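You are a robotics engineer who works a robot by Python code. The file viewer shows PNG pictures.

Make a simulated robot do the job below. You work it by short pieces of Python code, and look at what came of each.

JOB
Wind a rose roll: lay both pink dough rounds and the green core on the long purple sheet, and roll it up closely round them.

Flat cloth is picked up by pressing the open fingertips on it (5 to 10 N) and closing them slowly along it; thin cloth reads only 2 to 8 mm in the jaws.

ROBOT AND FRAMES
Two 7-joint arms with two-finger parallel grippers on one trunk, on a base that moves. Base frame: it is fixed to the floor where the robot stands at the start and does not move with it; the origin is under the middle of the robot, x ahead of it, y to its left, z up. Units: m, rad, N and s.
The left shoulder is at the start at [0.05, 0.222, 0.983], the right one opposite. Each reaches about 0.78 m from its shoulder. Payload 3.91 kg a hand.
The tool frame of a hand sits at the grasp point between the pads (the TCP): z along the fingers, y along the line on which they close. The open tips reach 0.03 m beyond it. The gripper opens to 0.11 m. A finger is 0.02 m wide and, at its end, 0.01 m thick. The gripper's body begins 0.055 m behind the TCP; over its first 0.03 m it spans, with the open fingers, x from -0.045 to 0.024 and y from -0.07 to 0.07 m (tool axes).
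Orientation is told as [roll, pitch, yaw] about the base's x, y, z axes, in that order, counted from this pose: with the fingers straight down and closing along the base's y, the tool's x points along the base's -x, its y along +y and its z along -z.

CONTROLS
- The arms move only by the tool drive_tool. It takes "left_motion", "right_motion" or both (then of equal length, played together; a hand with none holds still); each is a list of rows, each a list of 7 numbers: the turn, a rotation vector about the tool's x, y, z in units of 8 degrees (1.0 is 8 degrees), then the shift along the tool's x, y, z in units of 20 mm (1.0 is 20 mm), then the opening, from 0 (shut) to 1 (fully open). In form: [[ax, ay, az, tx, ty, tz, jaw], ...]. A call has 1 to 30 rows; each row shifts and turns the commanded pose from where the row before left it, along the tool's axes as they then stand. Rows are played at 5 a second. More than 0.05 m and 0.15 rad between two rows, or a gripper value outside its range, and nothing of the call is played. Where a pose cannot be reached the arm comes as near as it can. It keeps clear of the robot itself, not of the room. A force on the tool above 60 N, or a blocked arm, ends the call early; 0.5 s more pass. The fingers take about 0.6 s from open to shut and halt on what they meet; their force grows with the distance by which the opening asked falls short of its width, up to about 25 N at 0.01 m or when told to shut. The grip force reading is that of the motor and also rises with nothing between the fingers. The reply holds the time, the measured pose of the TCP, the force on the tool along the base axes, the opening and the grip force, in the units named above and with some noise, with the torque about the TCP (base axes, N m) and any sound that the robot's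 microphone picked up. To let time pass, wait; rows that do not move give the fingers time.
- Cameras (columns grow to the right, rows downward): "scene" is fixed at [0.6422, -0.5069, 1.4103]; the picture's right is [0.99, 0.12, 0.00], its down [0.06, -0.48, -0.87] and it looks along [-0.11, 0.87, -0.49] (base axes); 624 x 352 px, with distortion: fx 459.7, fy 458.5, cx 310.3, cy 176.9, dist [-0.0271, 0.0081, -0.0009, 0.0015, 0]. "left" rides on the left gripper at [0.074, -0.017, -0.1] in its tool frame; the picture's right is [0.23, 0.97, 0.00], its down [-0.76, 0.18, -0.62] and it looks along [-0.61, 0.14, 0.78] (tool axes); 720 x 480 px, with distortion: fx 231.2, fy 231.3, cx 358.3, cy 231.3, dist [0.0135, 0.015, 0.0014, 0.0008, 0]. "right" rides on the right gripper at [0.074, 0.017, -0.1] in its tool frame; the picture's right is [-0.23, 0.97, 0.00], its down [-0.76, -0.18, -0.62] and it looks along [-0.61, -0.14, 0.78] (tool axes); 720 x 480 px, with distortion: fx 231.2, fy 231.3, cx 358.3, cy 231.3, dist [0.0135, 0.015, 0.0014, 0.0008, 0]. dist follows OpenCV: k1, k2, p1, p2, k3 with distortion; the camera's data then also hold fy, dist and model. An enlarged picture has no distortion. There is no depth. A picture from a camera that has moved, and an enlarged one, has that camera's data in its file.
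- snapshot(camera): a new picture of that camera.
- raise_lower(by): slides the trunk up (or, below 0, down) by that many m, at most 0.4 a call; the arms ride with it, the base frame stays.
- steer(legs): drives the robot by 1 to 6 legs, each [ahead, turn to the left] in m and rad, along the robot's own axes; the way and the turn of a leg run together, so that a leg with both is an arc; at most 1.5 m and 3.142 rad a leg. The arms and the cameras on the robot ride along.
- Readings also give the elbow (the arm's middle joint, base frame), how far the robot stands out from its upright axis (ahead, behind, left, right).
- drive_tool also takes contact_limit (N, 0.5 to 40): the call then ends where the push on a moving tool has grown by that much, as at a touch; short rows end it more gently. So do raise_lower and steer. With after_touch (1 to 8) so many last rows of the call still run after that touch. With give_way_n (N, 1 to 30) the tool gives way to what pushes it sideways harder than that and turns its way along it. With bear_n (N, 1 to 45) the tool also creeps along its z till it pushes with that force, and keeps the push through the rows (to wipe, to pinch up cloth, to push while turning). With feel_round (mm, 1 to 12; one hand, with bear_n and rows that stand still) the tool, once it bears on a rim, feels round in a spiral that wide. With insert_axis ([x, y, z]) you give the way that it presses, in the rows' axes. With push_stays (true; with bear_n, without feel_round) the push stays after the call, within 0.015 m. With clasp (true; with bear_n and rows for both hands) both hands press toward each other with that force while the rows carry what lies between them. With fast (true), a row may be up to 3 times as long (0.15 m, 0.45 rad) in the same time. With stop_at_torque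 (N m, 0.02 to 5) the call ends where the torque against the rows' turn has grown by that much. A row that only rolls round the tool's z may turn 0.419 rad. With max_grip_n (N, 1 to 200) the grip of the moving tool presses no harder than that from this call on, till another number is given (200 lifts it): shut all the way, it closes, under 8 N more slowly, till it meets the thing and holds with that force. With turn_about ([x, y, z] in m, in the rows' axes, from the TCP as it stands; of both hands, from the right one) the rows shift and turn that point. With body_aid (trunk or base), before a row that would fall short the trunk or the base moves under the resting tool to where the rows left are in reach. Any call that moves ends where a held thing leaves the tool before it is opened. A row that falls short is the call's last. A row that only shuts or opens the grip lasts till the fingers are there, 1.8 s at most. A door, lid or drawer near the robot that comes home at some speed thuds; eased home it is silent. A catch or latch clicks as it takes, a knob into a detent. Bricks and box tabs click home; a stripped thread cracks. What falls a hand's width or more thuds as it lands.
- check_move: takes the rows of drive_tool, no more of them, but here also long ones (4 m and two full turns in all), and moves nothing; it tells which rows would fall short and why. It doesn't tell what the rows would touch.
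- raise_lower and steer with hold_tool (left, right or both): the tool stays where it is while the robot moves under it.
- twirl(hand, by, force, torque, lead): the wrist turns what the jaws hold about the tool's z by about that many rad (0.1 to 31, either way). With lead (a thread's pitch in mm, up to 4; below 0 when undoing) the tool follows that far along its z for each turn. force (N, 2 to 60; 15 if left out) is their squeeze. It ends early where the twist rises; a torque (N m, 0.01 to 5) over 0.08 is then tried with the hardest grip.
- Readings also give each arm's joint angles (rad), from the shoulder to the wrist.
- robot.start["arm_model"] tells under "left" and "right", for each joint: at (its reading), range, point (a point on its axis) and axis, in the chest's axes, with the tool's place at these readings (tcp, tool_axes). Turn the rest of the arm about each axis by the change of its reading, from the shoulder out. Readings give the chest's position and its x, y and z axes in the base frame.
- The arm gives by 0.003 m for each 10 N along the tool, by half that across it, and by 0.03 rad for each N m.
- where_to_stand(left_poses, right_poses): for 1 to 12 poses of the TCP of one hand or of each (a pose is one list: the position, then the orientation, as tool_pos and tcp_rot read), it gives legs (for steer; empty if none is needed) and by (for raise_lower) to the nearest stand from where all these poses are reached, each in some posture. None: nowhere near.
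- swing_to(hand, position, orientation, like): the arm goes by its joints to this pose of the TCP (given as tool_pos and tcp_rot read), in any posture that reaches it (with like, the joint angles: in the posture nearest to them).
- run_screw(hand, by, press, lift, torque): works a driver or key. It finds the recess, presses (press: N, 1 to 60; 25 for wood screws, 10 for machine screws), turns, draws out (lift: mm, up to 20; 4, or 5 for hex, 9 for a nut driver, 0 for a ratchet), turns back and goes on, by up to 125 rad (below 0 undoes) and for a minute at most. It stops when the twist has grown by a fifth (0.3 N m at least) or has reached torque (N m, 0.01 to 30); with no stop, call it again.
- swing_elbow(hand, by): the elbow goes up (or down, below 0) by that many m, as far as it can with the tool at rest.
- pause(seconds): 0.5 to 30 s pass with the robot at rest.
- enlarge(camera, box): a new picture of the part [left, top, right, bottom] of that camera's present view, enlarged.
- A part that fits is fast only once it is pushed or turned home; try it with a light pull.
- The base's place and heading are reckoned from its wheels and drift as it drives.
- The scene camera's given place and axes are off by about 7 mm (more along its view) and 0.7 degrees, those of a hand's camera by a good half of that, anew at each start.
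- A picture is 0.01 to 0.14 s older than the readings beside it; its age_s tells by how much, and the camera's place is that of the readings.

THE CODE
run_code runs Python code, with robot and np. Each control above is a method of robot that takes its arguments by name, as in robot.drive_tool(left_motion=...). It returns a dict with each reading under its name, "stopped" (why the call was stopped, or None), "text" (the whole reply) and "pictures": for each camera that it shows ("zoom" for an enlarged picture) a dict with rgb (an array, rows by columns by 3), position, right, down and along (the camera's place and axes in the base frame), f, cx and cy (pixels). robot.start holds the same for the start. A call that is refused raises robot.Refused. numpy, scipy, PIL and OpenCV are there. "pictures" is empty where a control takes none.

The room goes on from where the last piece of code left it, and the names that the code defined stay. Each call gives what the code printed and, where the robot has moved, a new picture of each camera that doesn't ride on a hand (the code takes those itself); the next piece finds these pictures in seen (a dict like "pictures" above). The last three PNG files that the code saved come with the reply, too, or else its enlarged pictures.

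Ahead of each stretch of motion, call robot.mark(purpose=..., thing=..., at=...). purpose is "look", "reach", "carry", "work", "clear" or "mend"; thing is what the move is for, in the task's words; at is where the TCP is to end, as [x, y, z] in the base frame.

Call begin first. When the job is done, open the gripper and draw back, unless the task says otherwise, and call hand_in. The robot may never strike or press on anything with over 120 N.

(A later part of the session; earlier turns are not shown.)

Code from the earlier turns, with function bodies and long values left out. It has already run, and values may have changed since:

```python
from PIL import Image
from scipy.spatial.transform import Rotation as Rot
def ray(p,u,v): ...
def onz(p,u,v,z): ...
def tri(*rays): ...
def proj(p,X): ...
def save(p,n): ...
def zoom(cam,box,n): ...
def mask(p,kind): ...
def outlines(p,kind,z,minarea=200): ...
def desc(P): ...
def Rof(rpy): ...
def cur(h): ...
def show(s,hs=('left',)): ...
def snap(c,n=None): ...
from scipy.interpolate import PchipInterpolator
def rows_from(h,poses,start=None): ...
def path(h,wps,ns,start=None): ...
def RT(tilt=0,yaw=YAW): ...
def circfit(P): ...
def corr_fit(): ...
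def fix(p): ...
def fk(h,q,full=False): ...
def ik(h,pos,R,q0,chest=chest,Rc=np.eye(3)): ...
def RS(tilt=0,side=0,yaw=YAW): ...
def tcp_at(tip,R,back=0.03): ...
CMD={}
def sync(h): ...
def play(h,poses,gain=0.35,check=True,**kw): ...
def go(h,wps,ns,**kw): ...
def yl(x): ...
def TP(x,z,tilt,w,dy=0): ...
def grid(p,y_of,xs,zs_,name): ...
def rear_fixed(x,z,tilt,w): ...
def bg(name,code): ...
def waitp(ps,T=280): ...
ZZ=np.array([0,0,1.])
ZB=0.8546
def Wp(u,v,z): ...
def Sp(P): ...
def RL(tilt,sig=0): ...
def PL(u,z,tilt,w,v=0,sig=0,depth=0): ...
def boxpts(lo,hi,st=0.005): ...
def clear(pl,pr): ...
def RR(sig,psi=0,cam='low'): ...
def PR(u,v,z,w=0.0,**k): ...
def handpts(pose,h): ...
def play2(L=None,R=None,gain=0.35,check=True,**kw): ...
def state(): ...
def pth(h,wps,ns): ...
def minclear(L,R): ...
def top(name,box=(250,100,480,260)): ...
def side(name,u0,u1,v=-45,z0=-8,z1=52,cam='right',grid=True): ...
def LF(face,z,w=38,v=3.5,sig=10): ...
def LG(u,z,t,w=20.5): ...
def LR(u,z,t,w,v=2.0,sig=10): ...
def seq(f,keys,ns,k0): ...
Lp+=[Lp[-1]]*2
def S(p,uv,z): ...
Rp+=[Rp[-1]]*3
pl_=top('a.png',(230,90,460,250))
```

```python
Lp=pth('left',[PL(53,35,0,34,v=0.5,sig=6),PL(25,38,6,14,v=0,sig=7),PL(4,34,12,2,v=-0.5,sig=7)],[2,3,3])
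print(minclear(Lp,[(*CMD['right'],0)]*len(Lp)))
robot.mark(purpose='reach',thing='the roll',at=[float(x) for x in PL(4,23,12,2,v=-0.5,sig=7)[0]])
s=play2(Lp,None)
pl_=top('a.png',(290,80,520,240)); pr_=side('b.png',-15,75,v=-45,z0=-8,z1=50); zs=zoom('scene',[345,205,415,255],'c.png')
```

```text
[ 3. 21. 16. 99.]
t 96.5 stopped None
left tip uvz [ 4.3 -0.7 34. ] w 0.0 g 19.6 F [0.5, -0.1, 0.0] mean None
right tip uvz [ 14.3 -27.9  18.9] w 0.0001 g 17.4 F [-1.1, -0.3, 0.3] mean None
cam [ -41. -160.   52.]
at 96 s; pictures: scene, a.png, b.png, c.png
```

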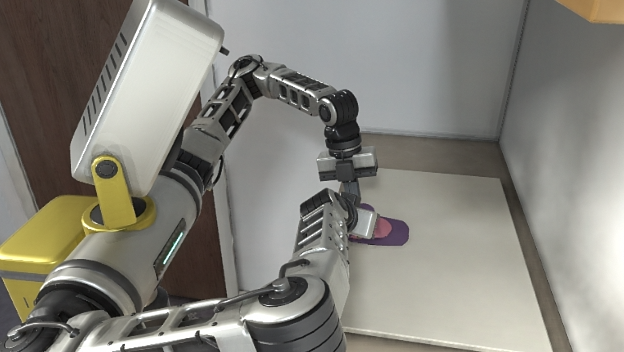

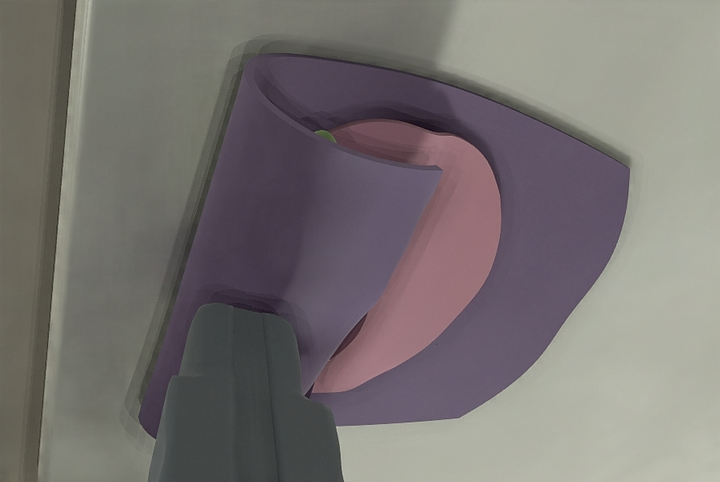

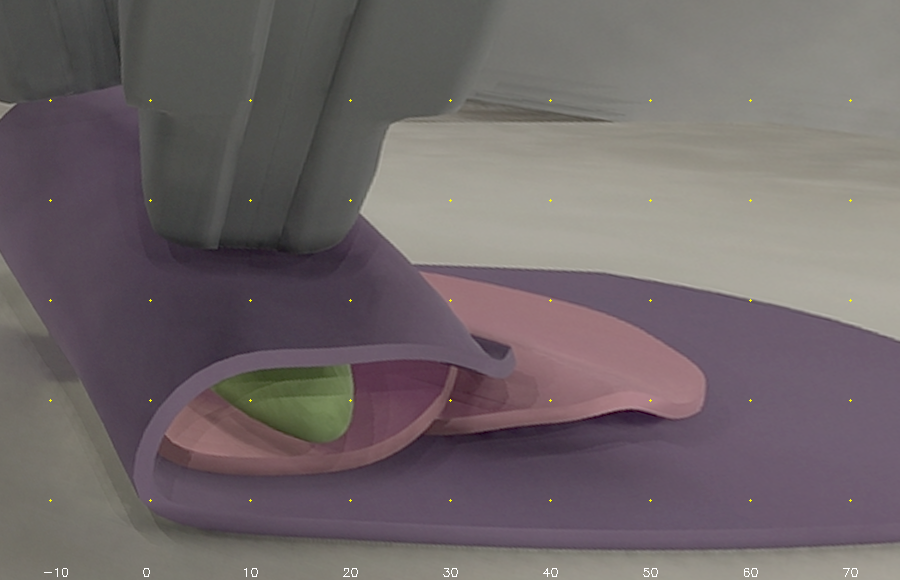

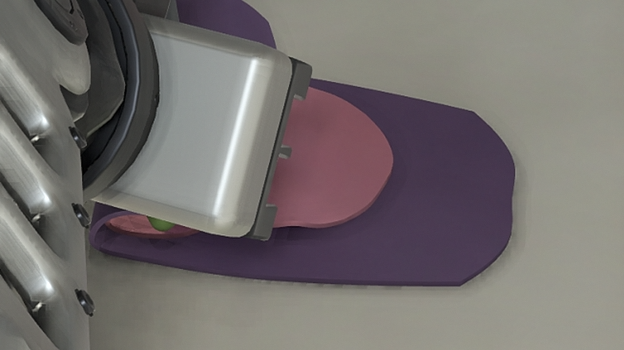

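```python
print('rear',[S(pl_,uv,14) for uv in[(245,58),(200,210),(175,290),(140,420)]])
for z in(10,18,26): print(z,[S(pl_,uv,z) for uv in[(442,168),(410,235),(378,300),(350,332),(325,362),(307,393)]])
for z in(12,18): print('core tip',z,S(pl_,(326,134),z))
for z in(6,10,14): print('round2 edge',z,[S(pl_,uv,z) for uv in[(367,313),(352,343),(331,360)]])
print('round1',[S(pl_,uv,4) for uv in[(501,215),(440,335),(385,120)]],'end',[S(pl_,uv,2) for uv in[(629,168),(615,255),(550,345),(460,417)]])
pa=top('a.png',(360,150,440,225))
pb=side('b.png',5,50,v=-45,z0=0,z1=32)
```

```text
rear [[2.0, 50.0], [-0.0, 20.0], [-2.0, -0.0], [-4.0, -42.0]]
10 [[52.0, 35.0], [52.0, 18.0], [52.0, -0.0], [48.0, -11.0], [44.0, -21.0], [43.0, -33.0]]
18 [[47.0, 38.0], [47.0, 22.0], [46.0, 5.0], [43.0, -5.0], [40.0, -15.0], [38.0, -26.0]]
26 [[42.0, 41.0], [42.0, 26.0], [41.0, 10.0], [38.0, 1.0], [35.0, -9.0], [34.0, -19.0]]
core tip 12 [22.0, 38.0]
core tip 18 [20.0, 41.0]
round2 edge 6 [[53.0, -7.0], [52.0, -17.0], [48.0, -24.0]]
round2 edge 10 [[50.0, -4.0], [50.0, -14.0], [46.0, -20.0]]
round2 edge 14 [[48.0, -2.0], [47.0, -11.0], [44.0, -17.0]]
round1 [[78.0, 24.0], [79.0, -13.0], [38.0, 40.0]] end [[107.0, 39.0], [120.0, 16.0], [120.0, -15.0], [105.0, -47.0]]
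cam [ -41. -160.   52.]
at 96 s; pictures: a.png, b.png
```

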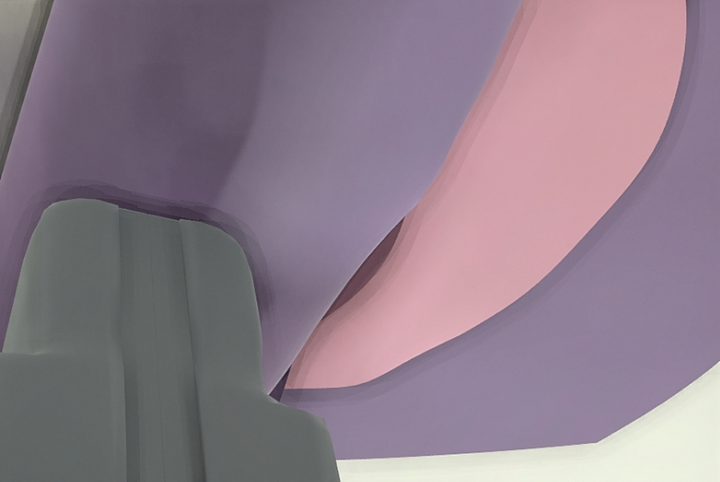

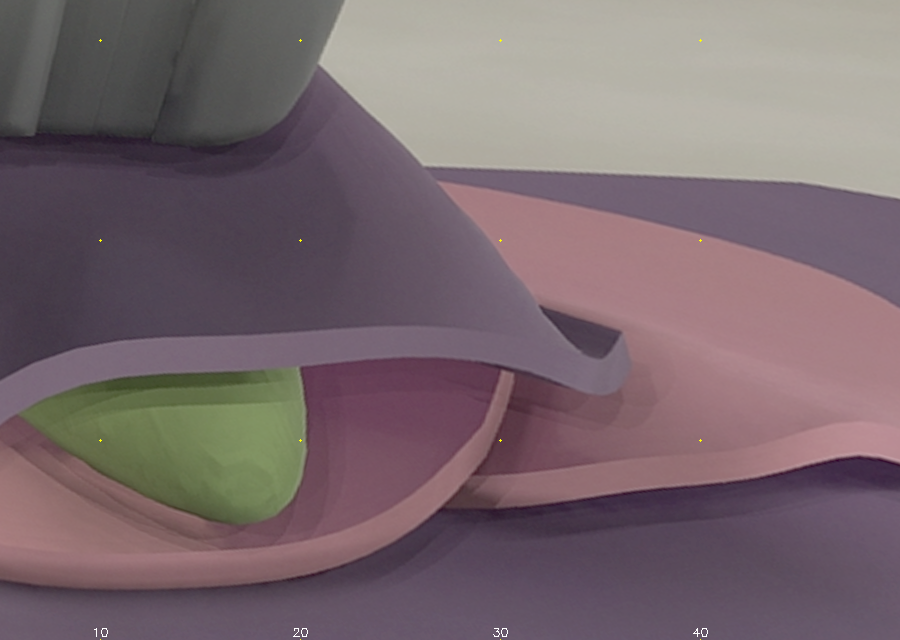

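```python
def LP(u,z,t=0,yaw=0,v=-0.5,sig=5,w=7):
    R=Rot.from_rotvec(ZZ*np.deg2rad(yaw)).as_matrix()@RL(t,sig); return (Wp(u,v,z)-R[:,2]*0.03,R,w*1e-3)
Lp=pth('left',[LP(8,29,9),LP(9.5,22,6)],[2,3]); Lp+=[Lp[-1]]*3
print(minclear(Lp,[(*CMD['right'],0)]*len(Lp)))
s=play2(Lp,None)
pl_=top('a.png',(290,80,520,240)); pr_=side('b.png',-15,75,v=-45,z0=-8,z1=50)
```

```text
[ 4. 16. 16. 97.]
t 98.1 stopped None
left tip uvz [10.  -0.3 23.7] w 0.0079 g 0.4 F [0.0, 0.5, 2.3] mean [0.08, 0.36, 1.24]
right tip uvz [ 14.1 -27.9  18.9] w 0.0001 g 17.1 F [-0.3, -0.2, -0.2] mean [-0.38, 0.12, 0.23]
cam [ -41. -160.   52.]
at 98 s; pictures: scene, a.png, b.png
```

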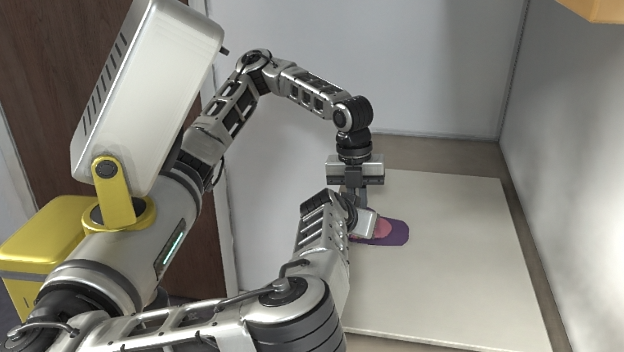

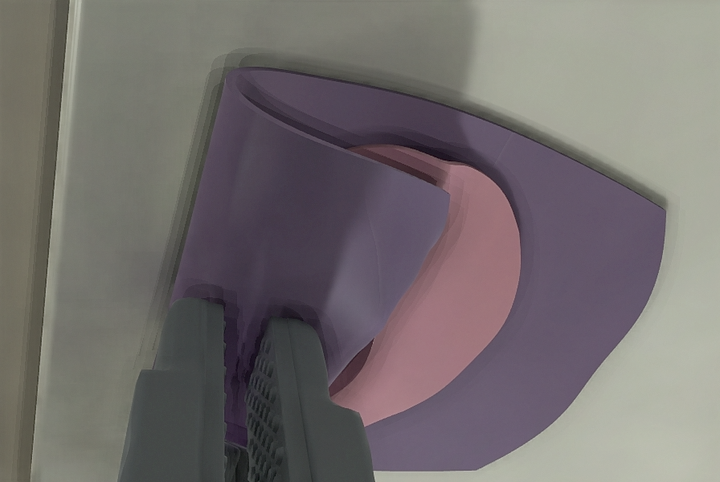

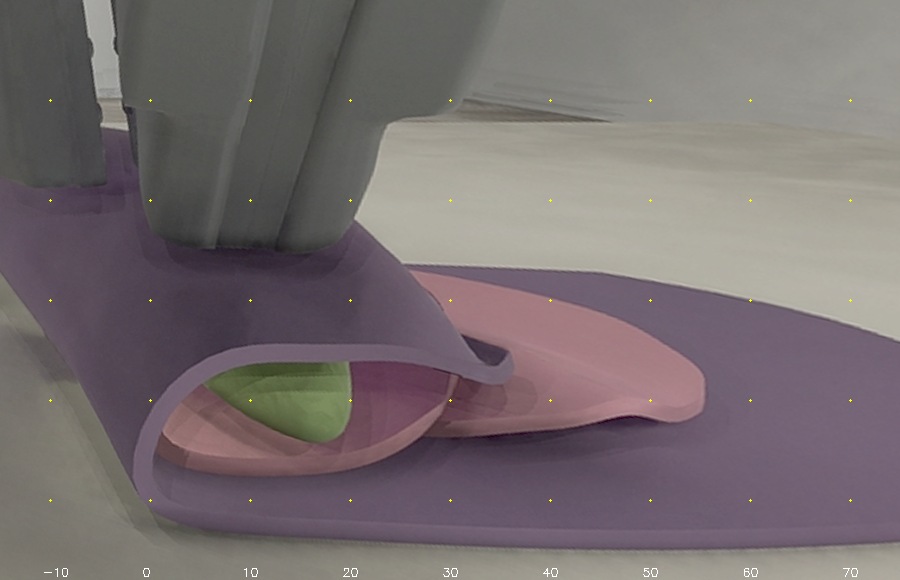

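```python
Rp=pth('right',[PR(15,-36,29),PR(40,-62,33),PR(66,-68,31)],[2,3,4])
Lp=[(*CMD['left'],0.007)]*2+pth('left',[LP(34,22,0,yaw=2.5)],[7])
Rp+=[Rp[-1]]*2; Lp+=[Lp[-1]]*2
print(minclear(Lp,Rp))
robot.mark(purpose='work',thing='purple sheet (roll it up)',at=[float(x) for x in LP(55,22,-4)[0]])
s=play2(Lp,Rp)
pl_=top('a.png',(270,80,500,240)); pr_=side('b.png',0,90,v=-45,z0=-8,z1=50)
```

```text
[ 8. 21. 22. 97.]
t 100.4 stopped None
left tip uvz [33.8  0.2 22.4] w 0.0067 g 0.1 F [-0.7, 0.4, 1.6] mean [-0.53, -0.1, 1.81]
right tip uvz [ 65.5 -69.5  30.4] w 0.0001 g 17.9 F [-0.2, -0.4, 0.4] mean [-0.06, 0.24, -0.28]
cam [   9. -201.   63.]
at 100 s; pictures: scene, a.png, b.png
```

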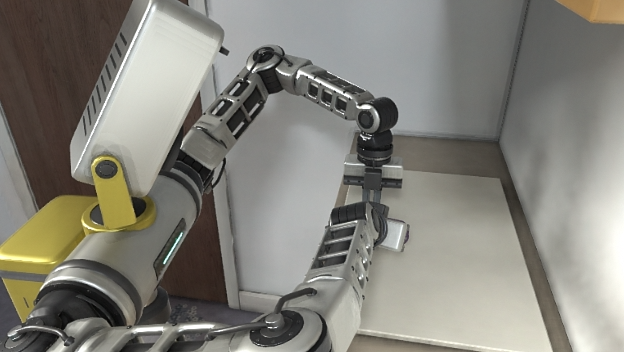

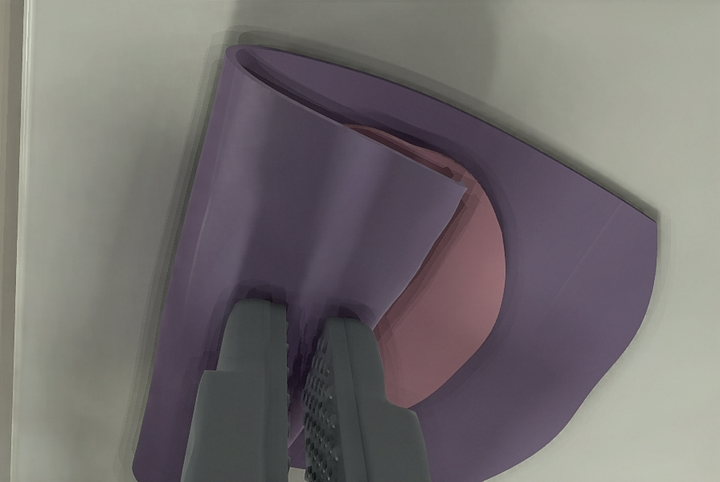

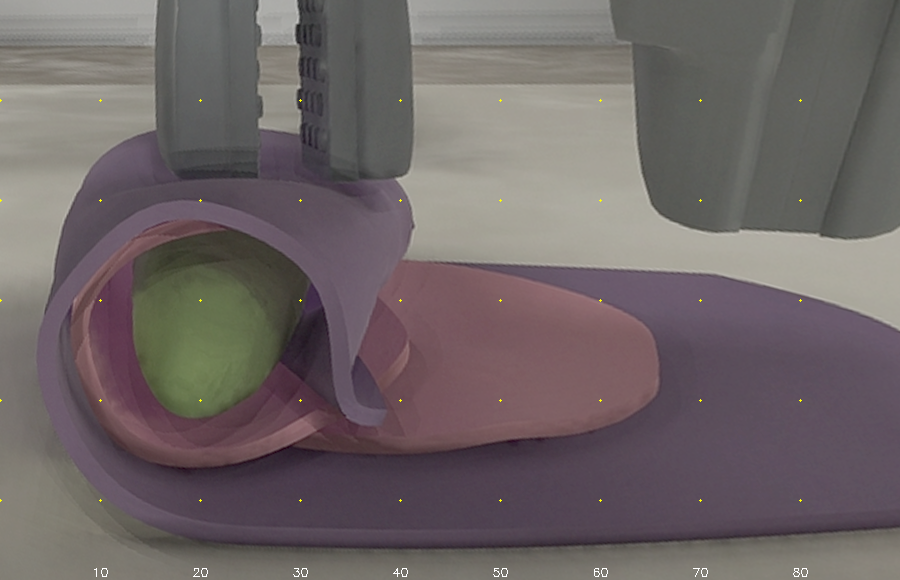

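```python
print('rear',[S(pl_,uv,14) for uv in[(227,50),(195,200),(160,360),(134,470)]])
for z in(10,18,26): print(z,[S(pl_,uv,z) for uv in[(467,187),(420,265),(375,328)]])
print('round1',[S(pl_,uv,4) for uv in[(505,265),(450,380)]],'end',[S(pl_,uv,2) for uv in[(656,221),(650,310),(570,420)]])
print('finger',S(pl_,(286,303),21.5),S(pl_,(328,319),21.5))
pb=side('b.png',0,50,v=-45,z0=-4,z1=38)
```

```text
rear [[10.0, 50.0], [10.0, 23.0], [9.0, -16.0], [8.0, -54.0]]
10 [[61.0, 39.0], [58.0, 21.0], [55.0, 3.0]]
18 [[58.0, 41.0], [56.0, 24.0], [52.0, 8.0]]
26 [[55.0, 44.0], [53.0, 28.0], [50.0, 13.0]]
round1 [[78.0, 23.0], [80.0, -10.0]] end [[105.0, 40.0], [117.0, 21.0], [118.0, -14.0]]
finger [32.0, 11.0] [41.0, 9.0]
cam [   9. -201.   63.]
at 100 s; pictures: b.png
```

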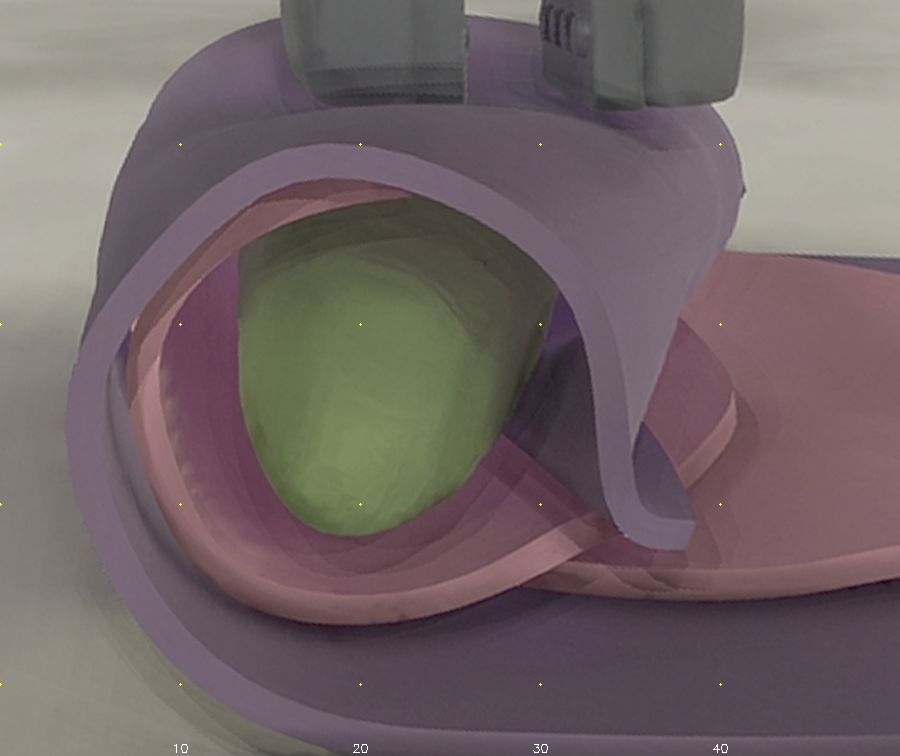

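```python
Lp=pth('left',[LP(47,20.6,-12,yaw=2.5)],[5]); Lp+=[Lp[-1]]*2
s=play2(Lp,None)
pl_=top('a.png',(250,80,480,240)); pr_=side('b.png',0,70,v=-45,z0=-6,z1=42)
```

```text
t 101.9 stopped None
left tip uvz [48.1 -1.2 21.2] w 0.0067 g 0.4 F [-0.4, 0.2, 1.4] mean [-0.21, -0.07, 1.61]
right tip uvz [ 65.3 -69.4  30.6] w 0.0001 g 17.4 F [-0.1, 1.3, 0.7] mean [0.17, -0.28, 0.13]
cam [   9. -201.   63.]
at 102 s; pictures: scene, a.png, b.png
```

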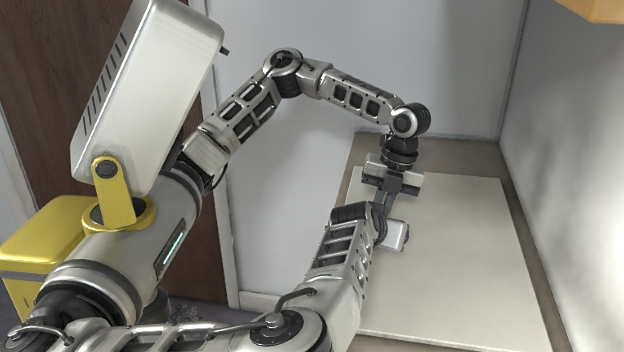

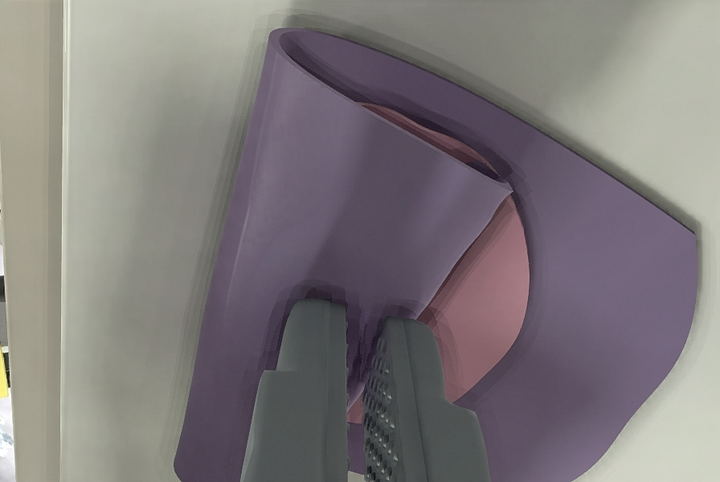

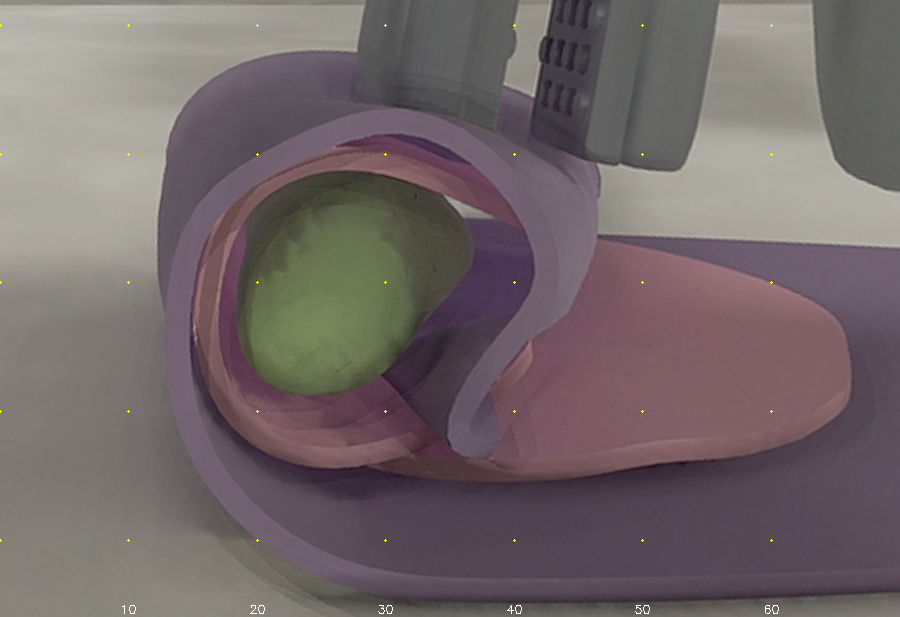

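```python
print('rear',[S(pl_,uv,14) for uv in[(270,35),(235,200),(200,350),(174,465)]])
for z in(6,12,20,28): print(z,[S(pl_,uv,z) for uv in[(300,65),(360,105),(440,152),(513,190),(465,255),(417,318)]])
print('base rim',[S(pl_,uv,2) for uv in[(300,28),(400,62),(550,137),(696,234)]])
print('round1',[S(pl_,uv,4) for uv in[(528,270),(460,398),(480,150)]])
pa=top('a.png',(310,75,450,185))
zs=zoom('scene',[345,195,415,255],'c.png')
```

```text
rear [[19.0, 50.0], [18.0, 19.0], [15.0, -20.0], [13.0, -61.0]]
6 [[23.0, 45.0], [36.0, 42.0], [53.0, 39.0], [69.0, 37.0], [65.0, 22.0], [61.0, 4.0]]
12 [[24.0, 47.0], [37.0, 44.0], [53.0, 41.0], [68.0, 39.0], [65.0, 24.0], [61.0, 7.0]]
20 [[26.0, 49.0], [38.0, 46.0], [53.0, 44.0], [67.0, 42.0], [64.0, 28.0], [60.0, 12.0]]
28 [[28.0, 51.0], [39.0, 49.0], [53.0, 46.0], [66.0, 45.0], [63.0, 32.0], [60.0, 17.0]]
base rim [[21.0, 50.0], [40.0, 50.0], [71.0, 47.0], [105.0, 40.0]]
round1 [[79.0, 23.0], [78.0, -14.0], [60.0, 41.0]]
at 102 s; pictures: a.png, c.png
```

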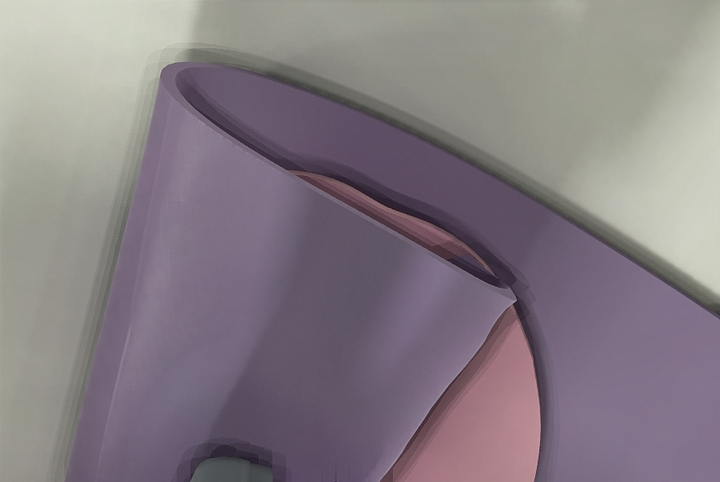

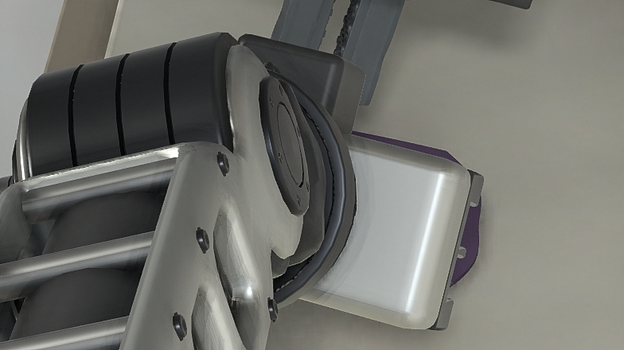

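```python
Rp=pth('right',[PR(8,-68,30),PR(-4,-46,19),PR(-3,-31,14)],[4,2,2])
robot.mark(purpose='work',thing='the roll (guard it from rolling back)',at=[float(x) for x in Rp[-1][0]])
print(minclear([(*CMD['left'],0.007)]*len(Rp),Rp))
s=play2(None,Rp)
p1=top('a.png',(250,80,480,240)); print('rear',[S(p1,uv,14) for uv in[(270,35),(235,200),(200,350)]])
Lp=pth('left',[LP(49,29,-8,yaw=2),LP(42,37,2,yaw=1),LP(24,37,14)],[3,2,3])
print(minclear(Lp,[(*CMD['right'],0)]*len(Lp)))
robot.mark(purpose='reach',thing='the roll',at=[float(x) for x in LP(20,23,14)[0]])
s=play2(Lp,None)
pl_=top('b.png',(270,80,500,240)); pr_=side('c.png',-10,80,v=-45,z0=-8,z1=50)
```

```text
[26. 44. 12. 87.]
t 104.0 stopped None
left tip uvz [48.3 -1.3 21.2] w 0.0068 g 0.5 F [-0.2, -0.4, 0.9] mean None
right tip uvz [ -2.7 -32.2  15.2] w 0.0001 g 17.6 F [0.8, -0.5, 0.1] mean None
rear [[19.0, 50.0], [18.0, 19.0], [16.0, -19.0]]
[12. 24. 12. 91.]
t 106.1 stopped None
left tip uvz [23.7 -0.8 37.2] w 0.0068 g 0.2 F [-0.1, 0.8, 0.2] mean None
right tip uvz [ -2.5 -32.4  15.2] w 0.0001 g 17.6 F [0.2, 0.2, -1.3] mean None
cam [ -55. -166.   46.]
at 106 s; pictures: scene, a.png, b.png, c.png
```

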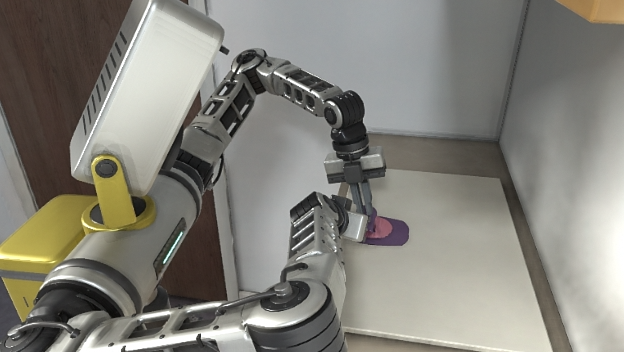

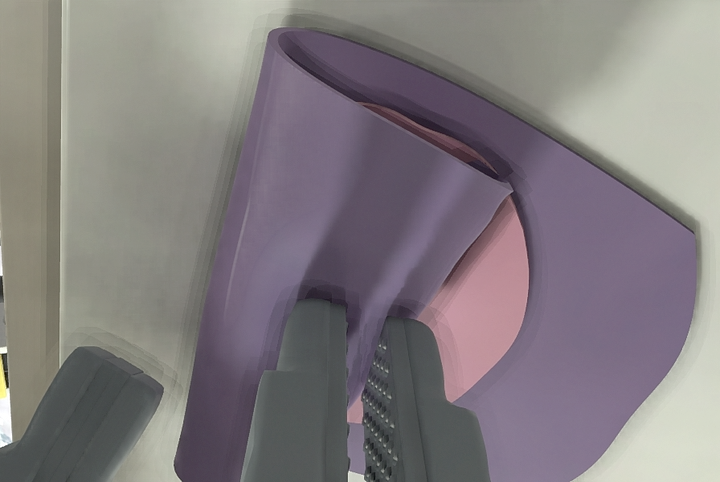

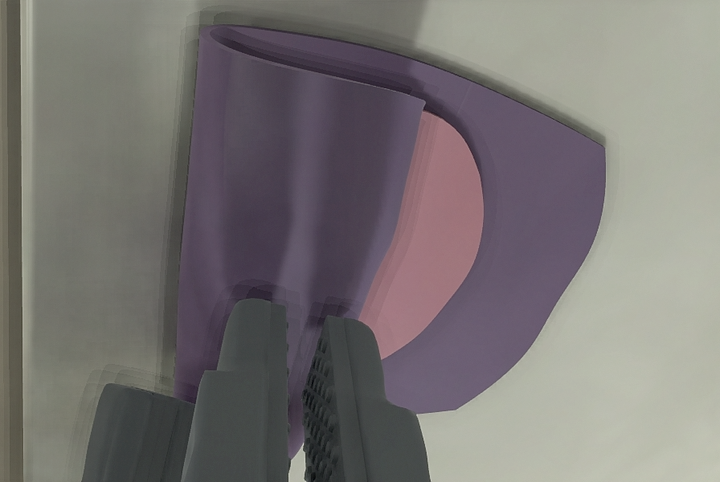

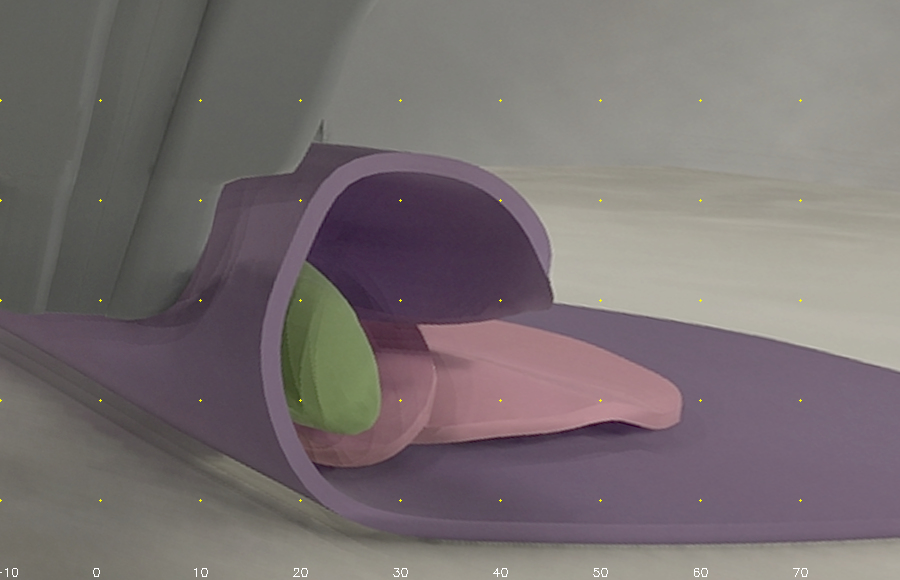

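```python
print('rear',[S(pl_,uv,14) for uv in[(199,28),(190,160),(180,280),(175,380)]])
for z in(12,20,28): print(z,[S(pl_,uv,z) for uv in[(215,42),(320,75),(425,103),(395,230),(362,320)]])
print('round1',[S(pl_,uv,4) for uv in[(484,215),(430,325)]],'end',[S(pl_,uv,2) for uv in[(605,148),(458,408)]])
pb=side('b.png',10,60,v=-45,z0=-4,z1=40)
zs=zoom('scene',[355,205,415,255],'c.png')
```

```text
rear [[2.0, 49.0], [4.0, 26.0], [5.0, -2.0], [8.0, -31.0]]
12 [[6.0, 47.0], [27.0, 45.0], [50.0, 43.0], [54.0, 15.0], [54.0, -10.0]]
20 [[4.0, 49.0], [24.0, 47.0], [46.0, 45.0], [50.0, 19.0], [50.0, -5.0]]
28 [[2.0, 51.0], [21.0, 49.0], [42.0, 48.0], [45.0, 23.0], [45.0, 1.0]]
round1 [[81.0, 18.0], [79.0, -15.0]] end [[106.0, 38.0], [104.0, -47.0]]
cam [ -55. -166.   46.]
at 106 s; pictures: b.png, c.png
```

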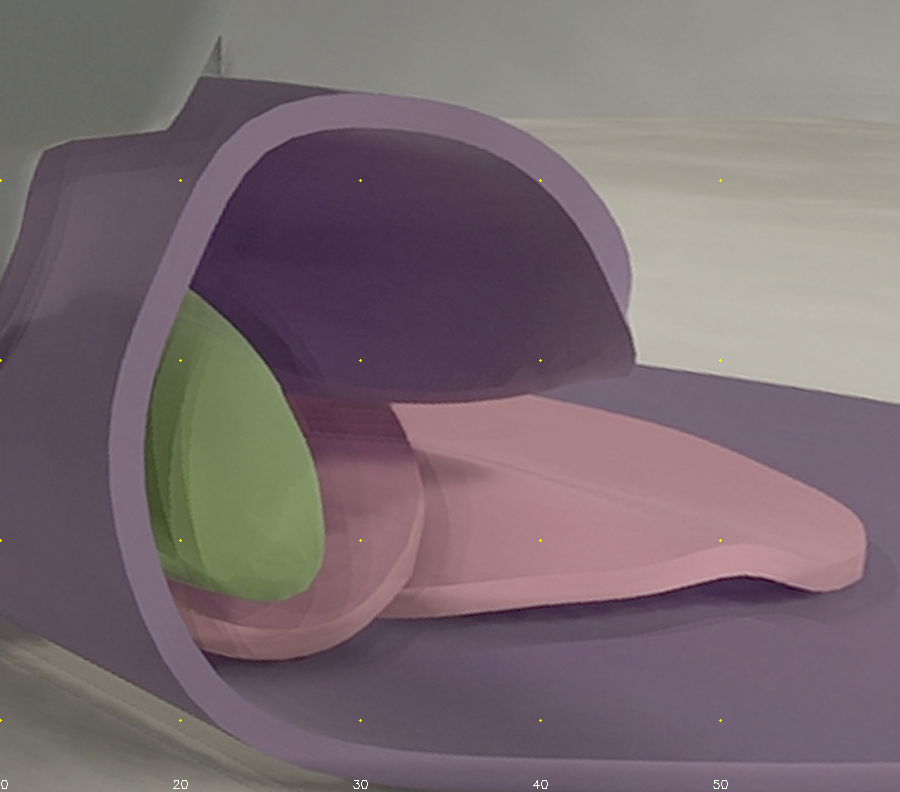

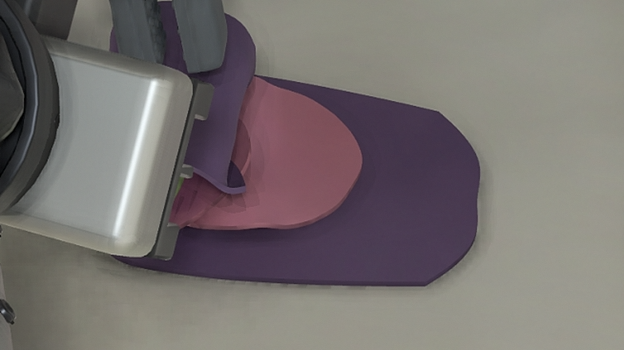

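```python
def LK(uc,a,t,top=23.5,yaw=0,v=-1,sig=5,w=10,zc=13.5):
    """pad touching a roll whose core is at uc; contact at a (mm) along the pad; tilt t"""
    r=top-zc; th=np.deg2rad(t)
    return LP(uc-r*np.sin(th)-a*np.cos(th),zc+r*np.cos(th)-a*np.sin(th),t,yaw=yaw,v=v,sig=sig,w=w)
Lp=pth('left',[LP(6,33,20,w=10),LK(22,11,20)],[3,3])
Lp+=seq(lambda uc,a,t:LK(uc,a,t),[(44,-5,-3)],[9],(22,11,20)); Lp+=[Lp[-1]]*2
Rp=[(*CMD['right'],0)]*6+pth('right',[PR(0,-50,22),PR(25,-72,32),PR(78,-70,31)],[2,3,4]); Rp+=[Rp[-1]]*2
print(minclear(Lp,Rp))
robot.mark(purpose='work',thing='purple sheet (roll it up)',at=[float(x) for x in LK(51,-11,-12)[0]])
s=play2(Lp,Rp)
pl_=top('a.png',(260,80,490,240)); pr_=side('b.png',10,90,v=-45,z0=-6,z1=46)
```

```text
[ 7. 20. 12. 73.]
t 109.6 stopped None
left tip uvz [47.8 -1.8 23.4] w 0.0093 g 0.0 F [-0.7, -0.6, 2.9] mean [-0.61, 0.1, 2.77]
right tip uvz [ 78.9 -69.1  32.4] w 0.0001 g 17.6 F [-0.3, -1.2, -0.6] mean [0.75, 0.37, 0.08]
cam [  24. -202.   64.]
at 110 s; pictures: scene, a.png, b.png
```

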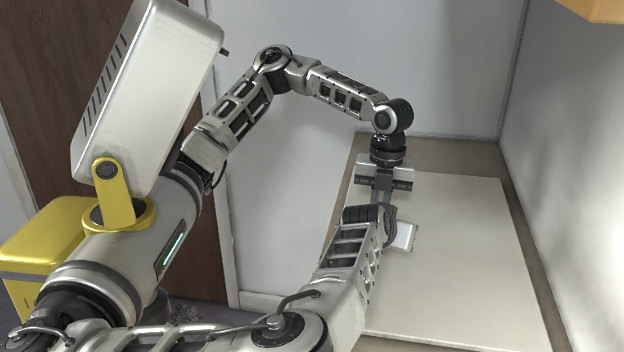

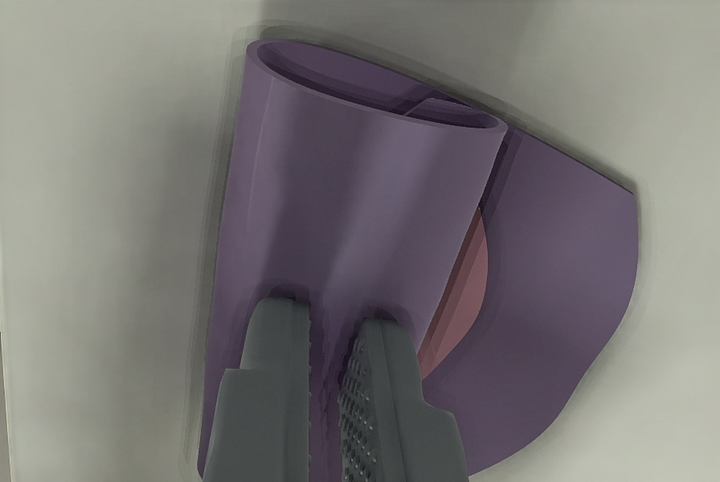

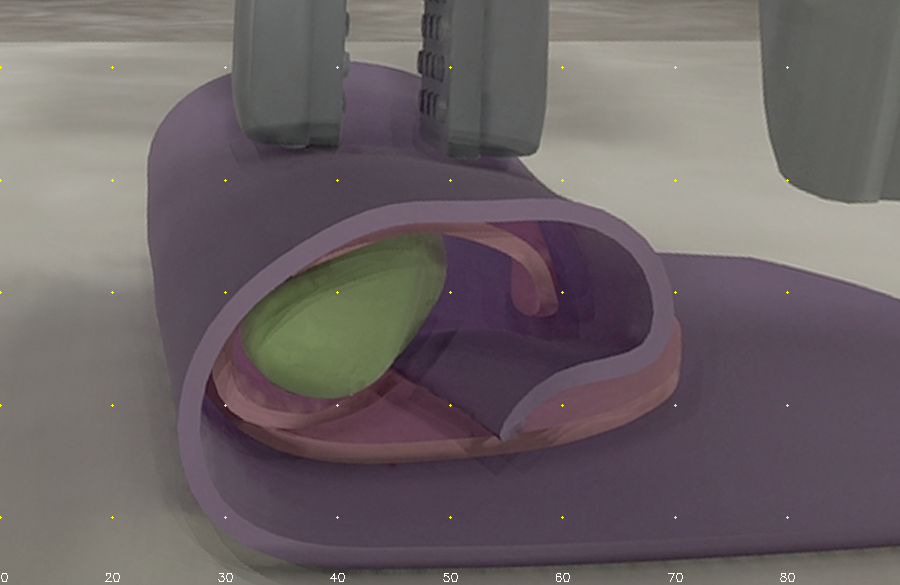

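```python
Lp=pth('left',[LK(50,-12,-12,top=24.5)],[5]); Lp+=[Lp[-1]]*6
Rp=pth('right',[PR(50,-56,37),PR(44,-32,32),PR(44,-29,21)],[4,2,3]); Rp+=[Rp[-1]]*2
print(minclear(Lp,Rp))
s=play2(Lp,Rp)
pl_=top('a.png',(240,80,470,240)); pr_=side('b.png',10,100,v=-45,z0=-6,z1=46)
print('rear',[S(pl_,uv,14) for uv in[(270,40)]])
```

```text
[ 8. 29. 19. 88.]
t 111.9 stopped None
left tip uvz [64.4 -2.8 22.1] w 0.0093 g 0.2 F [-0.8, 0.5, 1.6] mean [-0.22, 0.21, 1.59]
right tip uvz [ 44.  -27.6  21.1] w 0.0001 g 17.5 F [-0.5, 0.0, 0.3] mean [-0.06, -1.05, 0.3]
cam [ -10. -162.   54.]
rear [[32.0, 48.0]]
at 112 s; pictures: scene, a.png, b.png
```

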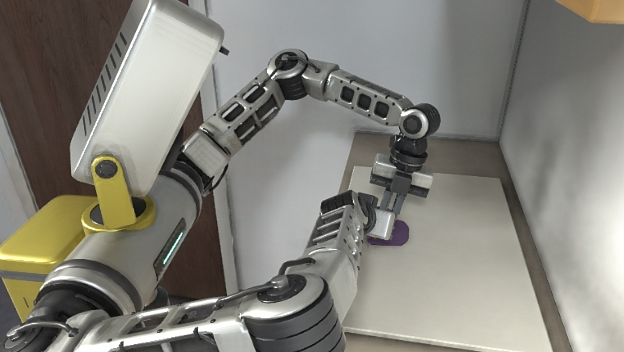

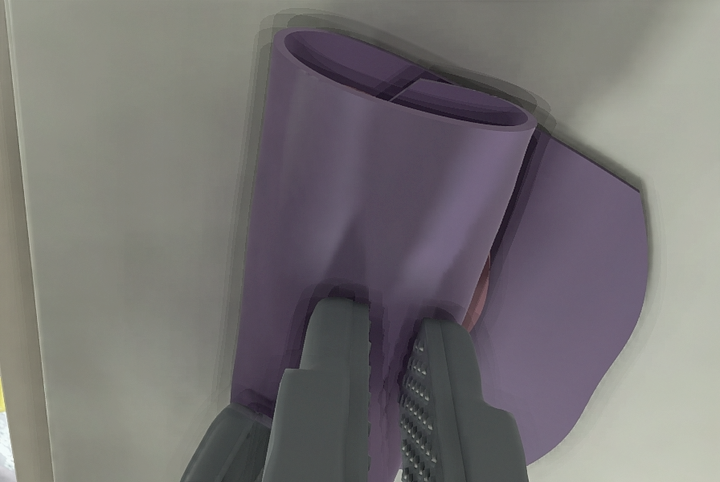

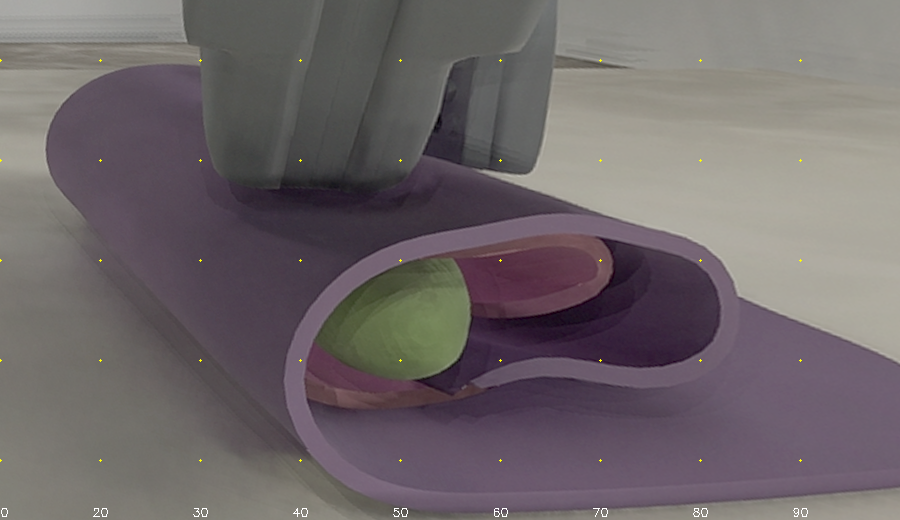

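```python
job='''
from dlib import *
m=dsim.Sim(ky=380.,ell=0.0125,mu_d=0.7,mur=0.15,Rc=%f,relax=%f); dsim.prewind(m,%f); m.Rc=0.009; m.c[0]-=%f; m.c[1]=0.0165
cx=m.c[0]*1e3; m.T=0.25; x0=cx+25-250; m.hand[:4]=[x0*1e-3,m.x[:,1].max()+0.0015,0,0]; m.hand[4:]=[0.1,0.09]
m.move(x0,25.5,0,0,0.25); m.wait(0.1,False)
z=25.5; log=[]; saves=[]; k=0
for i in range(1,130):
    z+=np.clip((m.ff[1,1]-0.7)*0.5,-0.4,0.4)
    m.move(x0+2*i,z,0,0,0.03,i%%25==0)
    mid=(m.x[:50,0].min()+m.x[:50,0].max())/2*1e3; d=mid-m.x[62,0]*1e3
    if k<3 and d>(-3,5,11)[k]: saves.append(m.fork()); k+=1
    if k==3: break
fr=m.frames[:3]
while len(fr)<3: fr.append(fr[-1])
for q in saves:
    h=q.hand*1e3; q.shot('end'); q.move(h[0],h[1]+14,0,0,1.0); q.wait(0.8); fr+=q.frames
dsim.sheet(fr,'%s.png')
'''
ps=[bg('j1',job%(0.0155,0.0,0.118,0.006,'a')),bg('j2',job%(0.0110,0.0,0.095,0.002,'b'))]
waitp(ps); print(open('j1.log').read(),open('j2.log').read())
Image.open('a.png').save('a.png'); Image.open('b.png').save('b.png')
```

```text
[0, 0] 92
at 112 s; pictures: a.png, b.png
```

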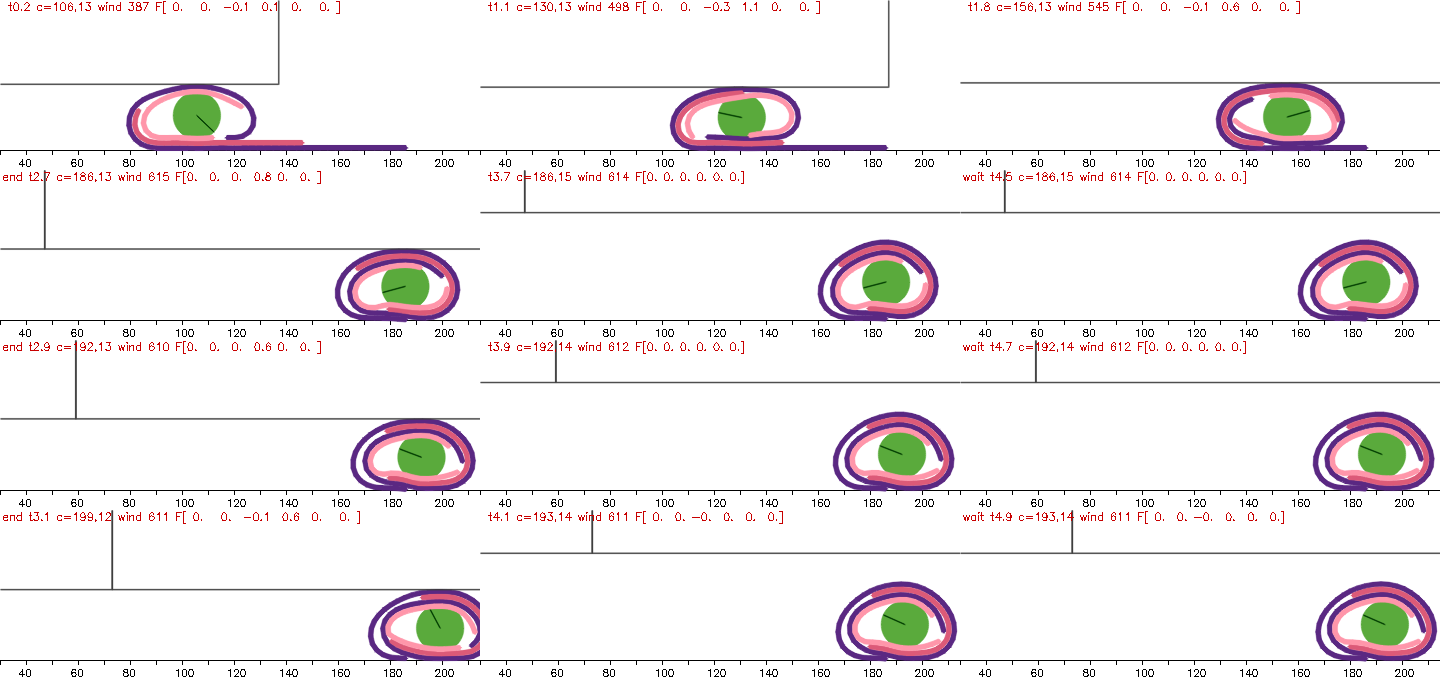

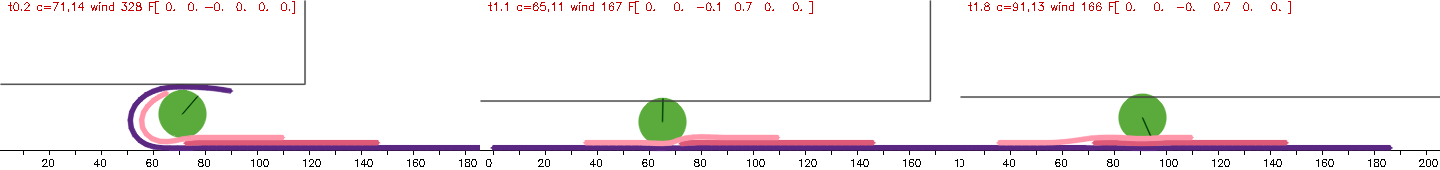

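```python
Lp=pth('left',[LP(64,31,-8,v=-1.5,w=10),LP(50,38,6,v=-1,w=10),LP(33,33,20,v=-1,w=10),LK(49.5,11,20,top=25)],[2,3,3,3]); Lp+=[Lp[-1]]*2
print(minclear(Lp,[(*CMD['right'],0)]*len(Lp)))
robot.mark(purpose='reach',thing='the roll',at=[float(x) for x in Lp[-1][0]])
s=play2(Lp,None)
pl_=top('a.png',(280,80,510,240)); pr_=side('b.png',10,100,v=-45,z0=-6,z1=46)
```

```text
[ 3. 16. 19. 74.]
t 114.6 stopped None
left tip uvz [35.4 -1.2 19.8] w 0.0092 g 0.5 F [0.1, 0.3, -0.1] mean [-0.17, 0.53, 0.1]
right tip uvz [ 44.1 -27.5  21. ] w 0.0001 g 17.5 F [0.0, 0.5, 0.7] mean [-0.2, 0.21, 0.0]
cam [ -10. -162.   54.]
at 115 s; pictures: scene, a.png, b.png
```

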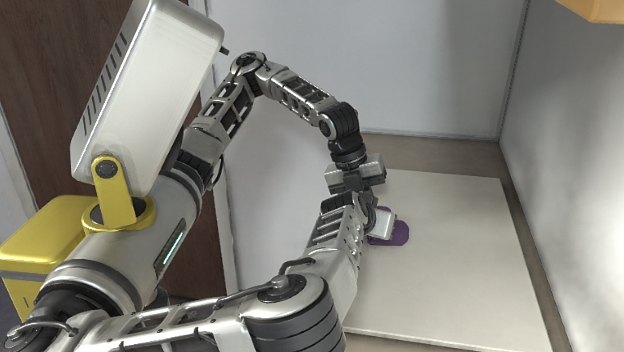

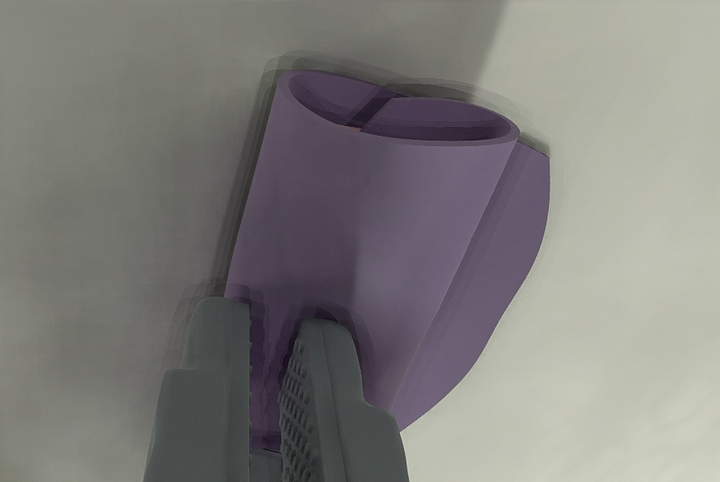

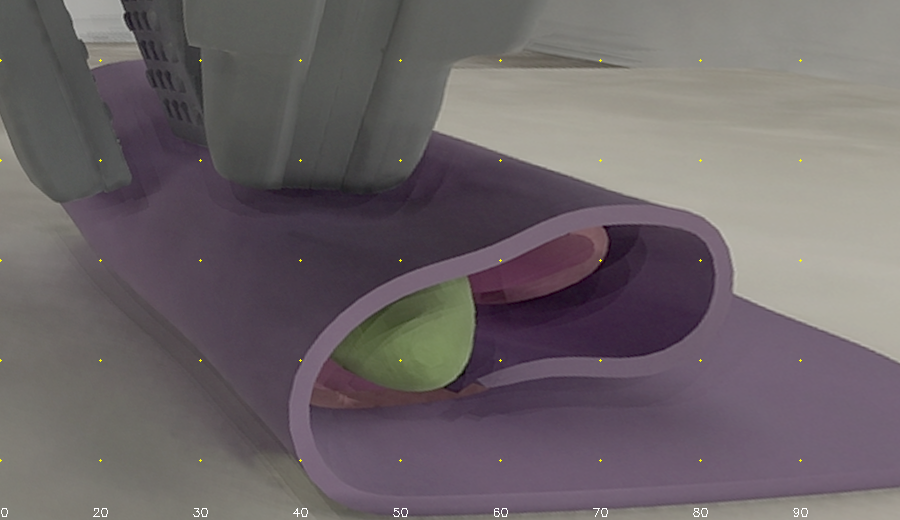

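```python
Lp=pth('left',[LK(53,11,20,top=24)],[2])
Lp+=seq(lambda uc,a,t:LK(uc,a,t,top=24),[(74,-4,-2)],[9],(53,11,20)); Lp+=[Lp[-1]]*2
Rp=pth('right',[PR(45,-36,31),PR(62,-66,36),PR(104,-70,32)],[2,3,5]); Rp+=[Rp[-1]]*3
print(minclear(Lp,Rp))
robot.mark(purpose='work',thing='purple sheet (roll it up)',at=[float(x) for x in LK(82,-12,-12)[0]])
s=play2(Lp,Rp)
pl_=top('a.png',(260,80,490,240)); pr_=side('b.png',40,120,v=-45,z0=-6,z1=46)
```

```text
[ 8. 21. 24. 73.]
t 117.3 stopped None
left tip uvz [79.  -0.2 24.5] w 0.0092 g 0.5 F [-0.4, -0.9, 2.3] mean [-0.49, 0.08, 2.37]
right tip uvz [103.2 -70.6  31.7] w 0.0001 g 17.2 F [-0.4, 0.4, -0.3] mean [0.39, 0.38, 0.09]
cam [  47. -204.   63.]
at 117 s; pictures: scene, a.png, b.png
```

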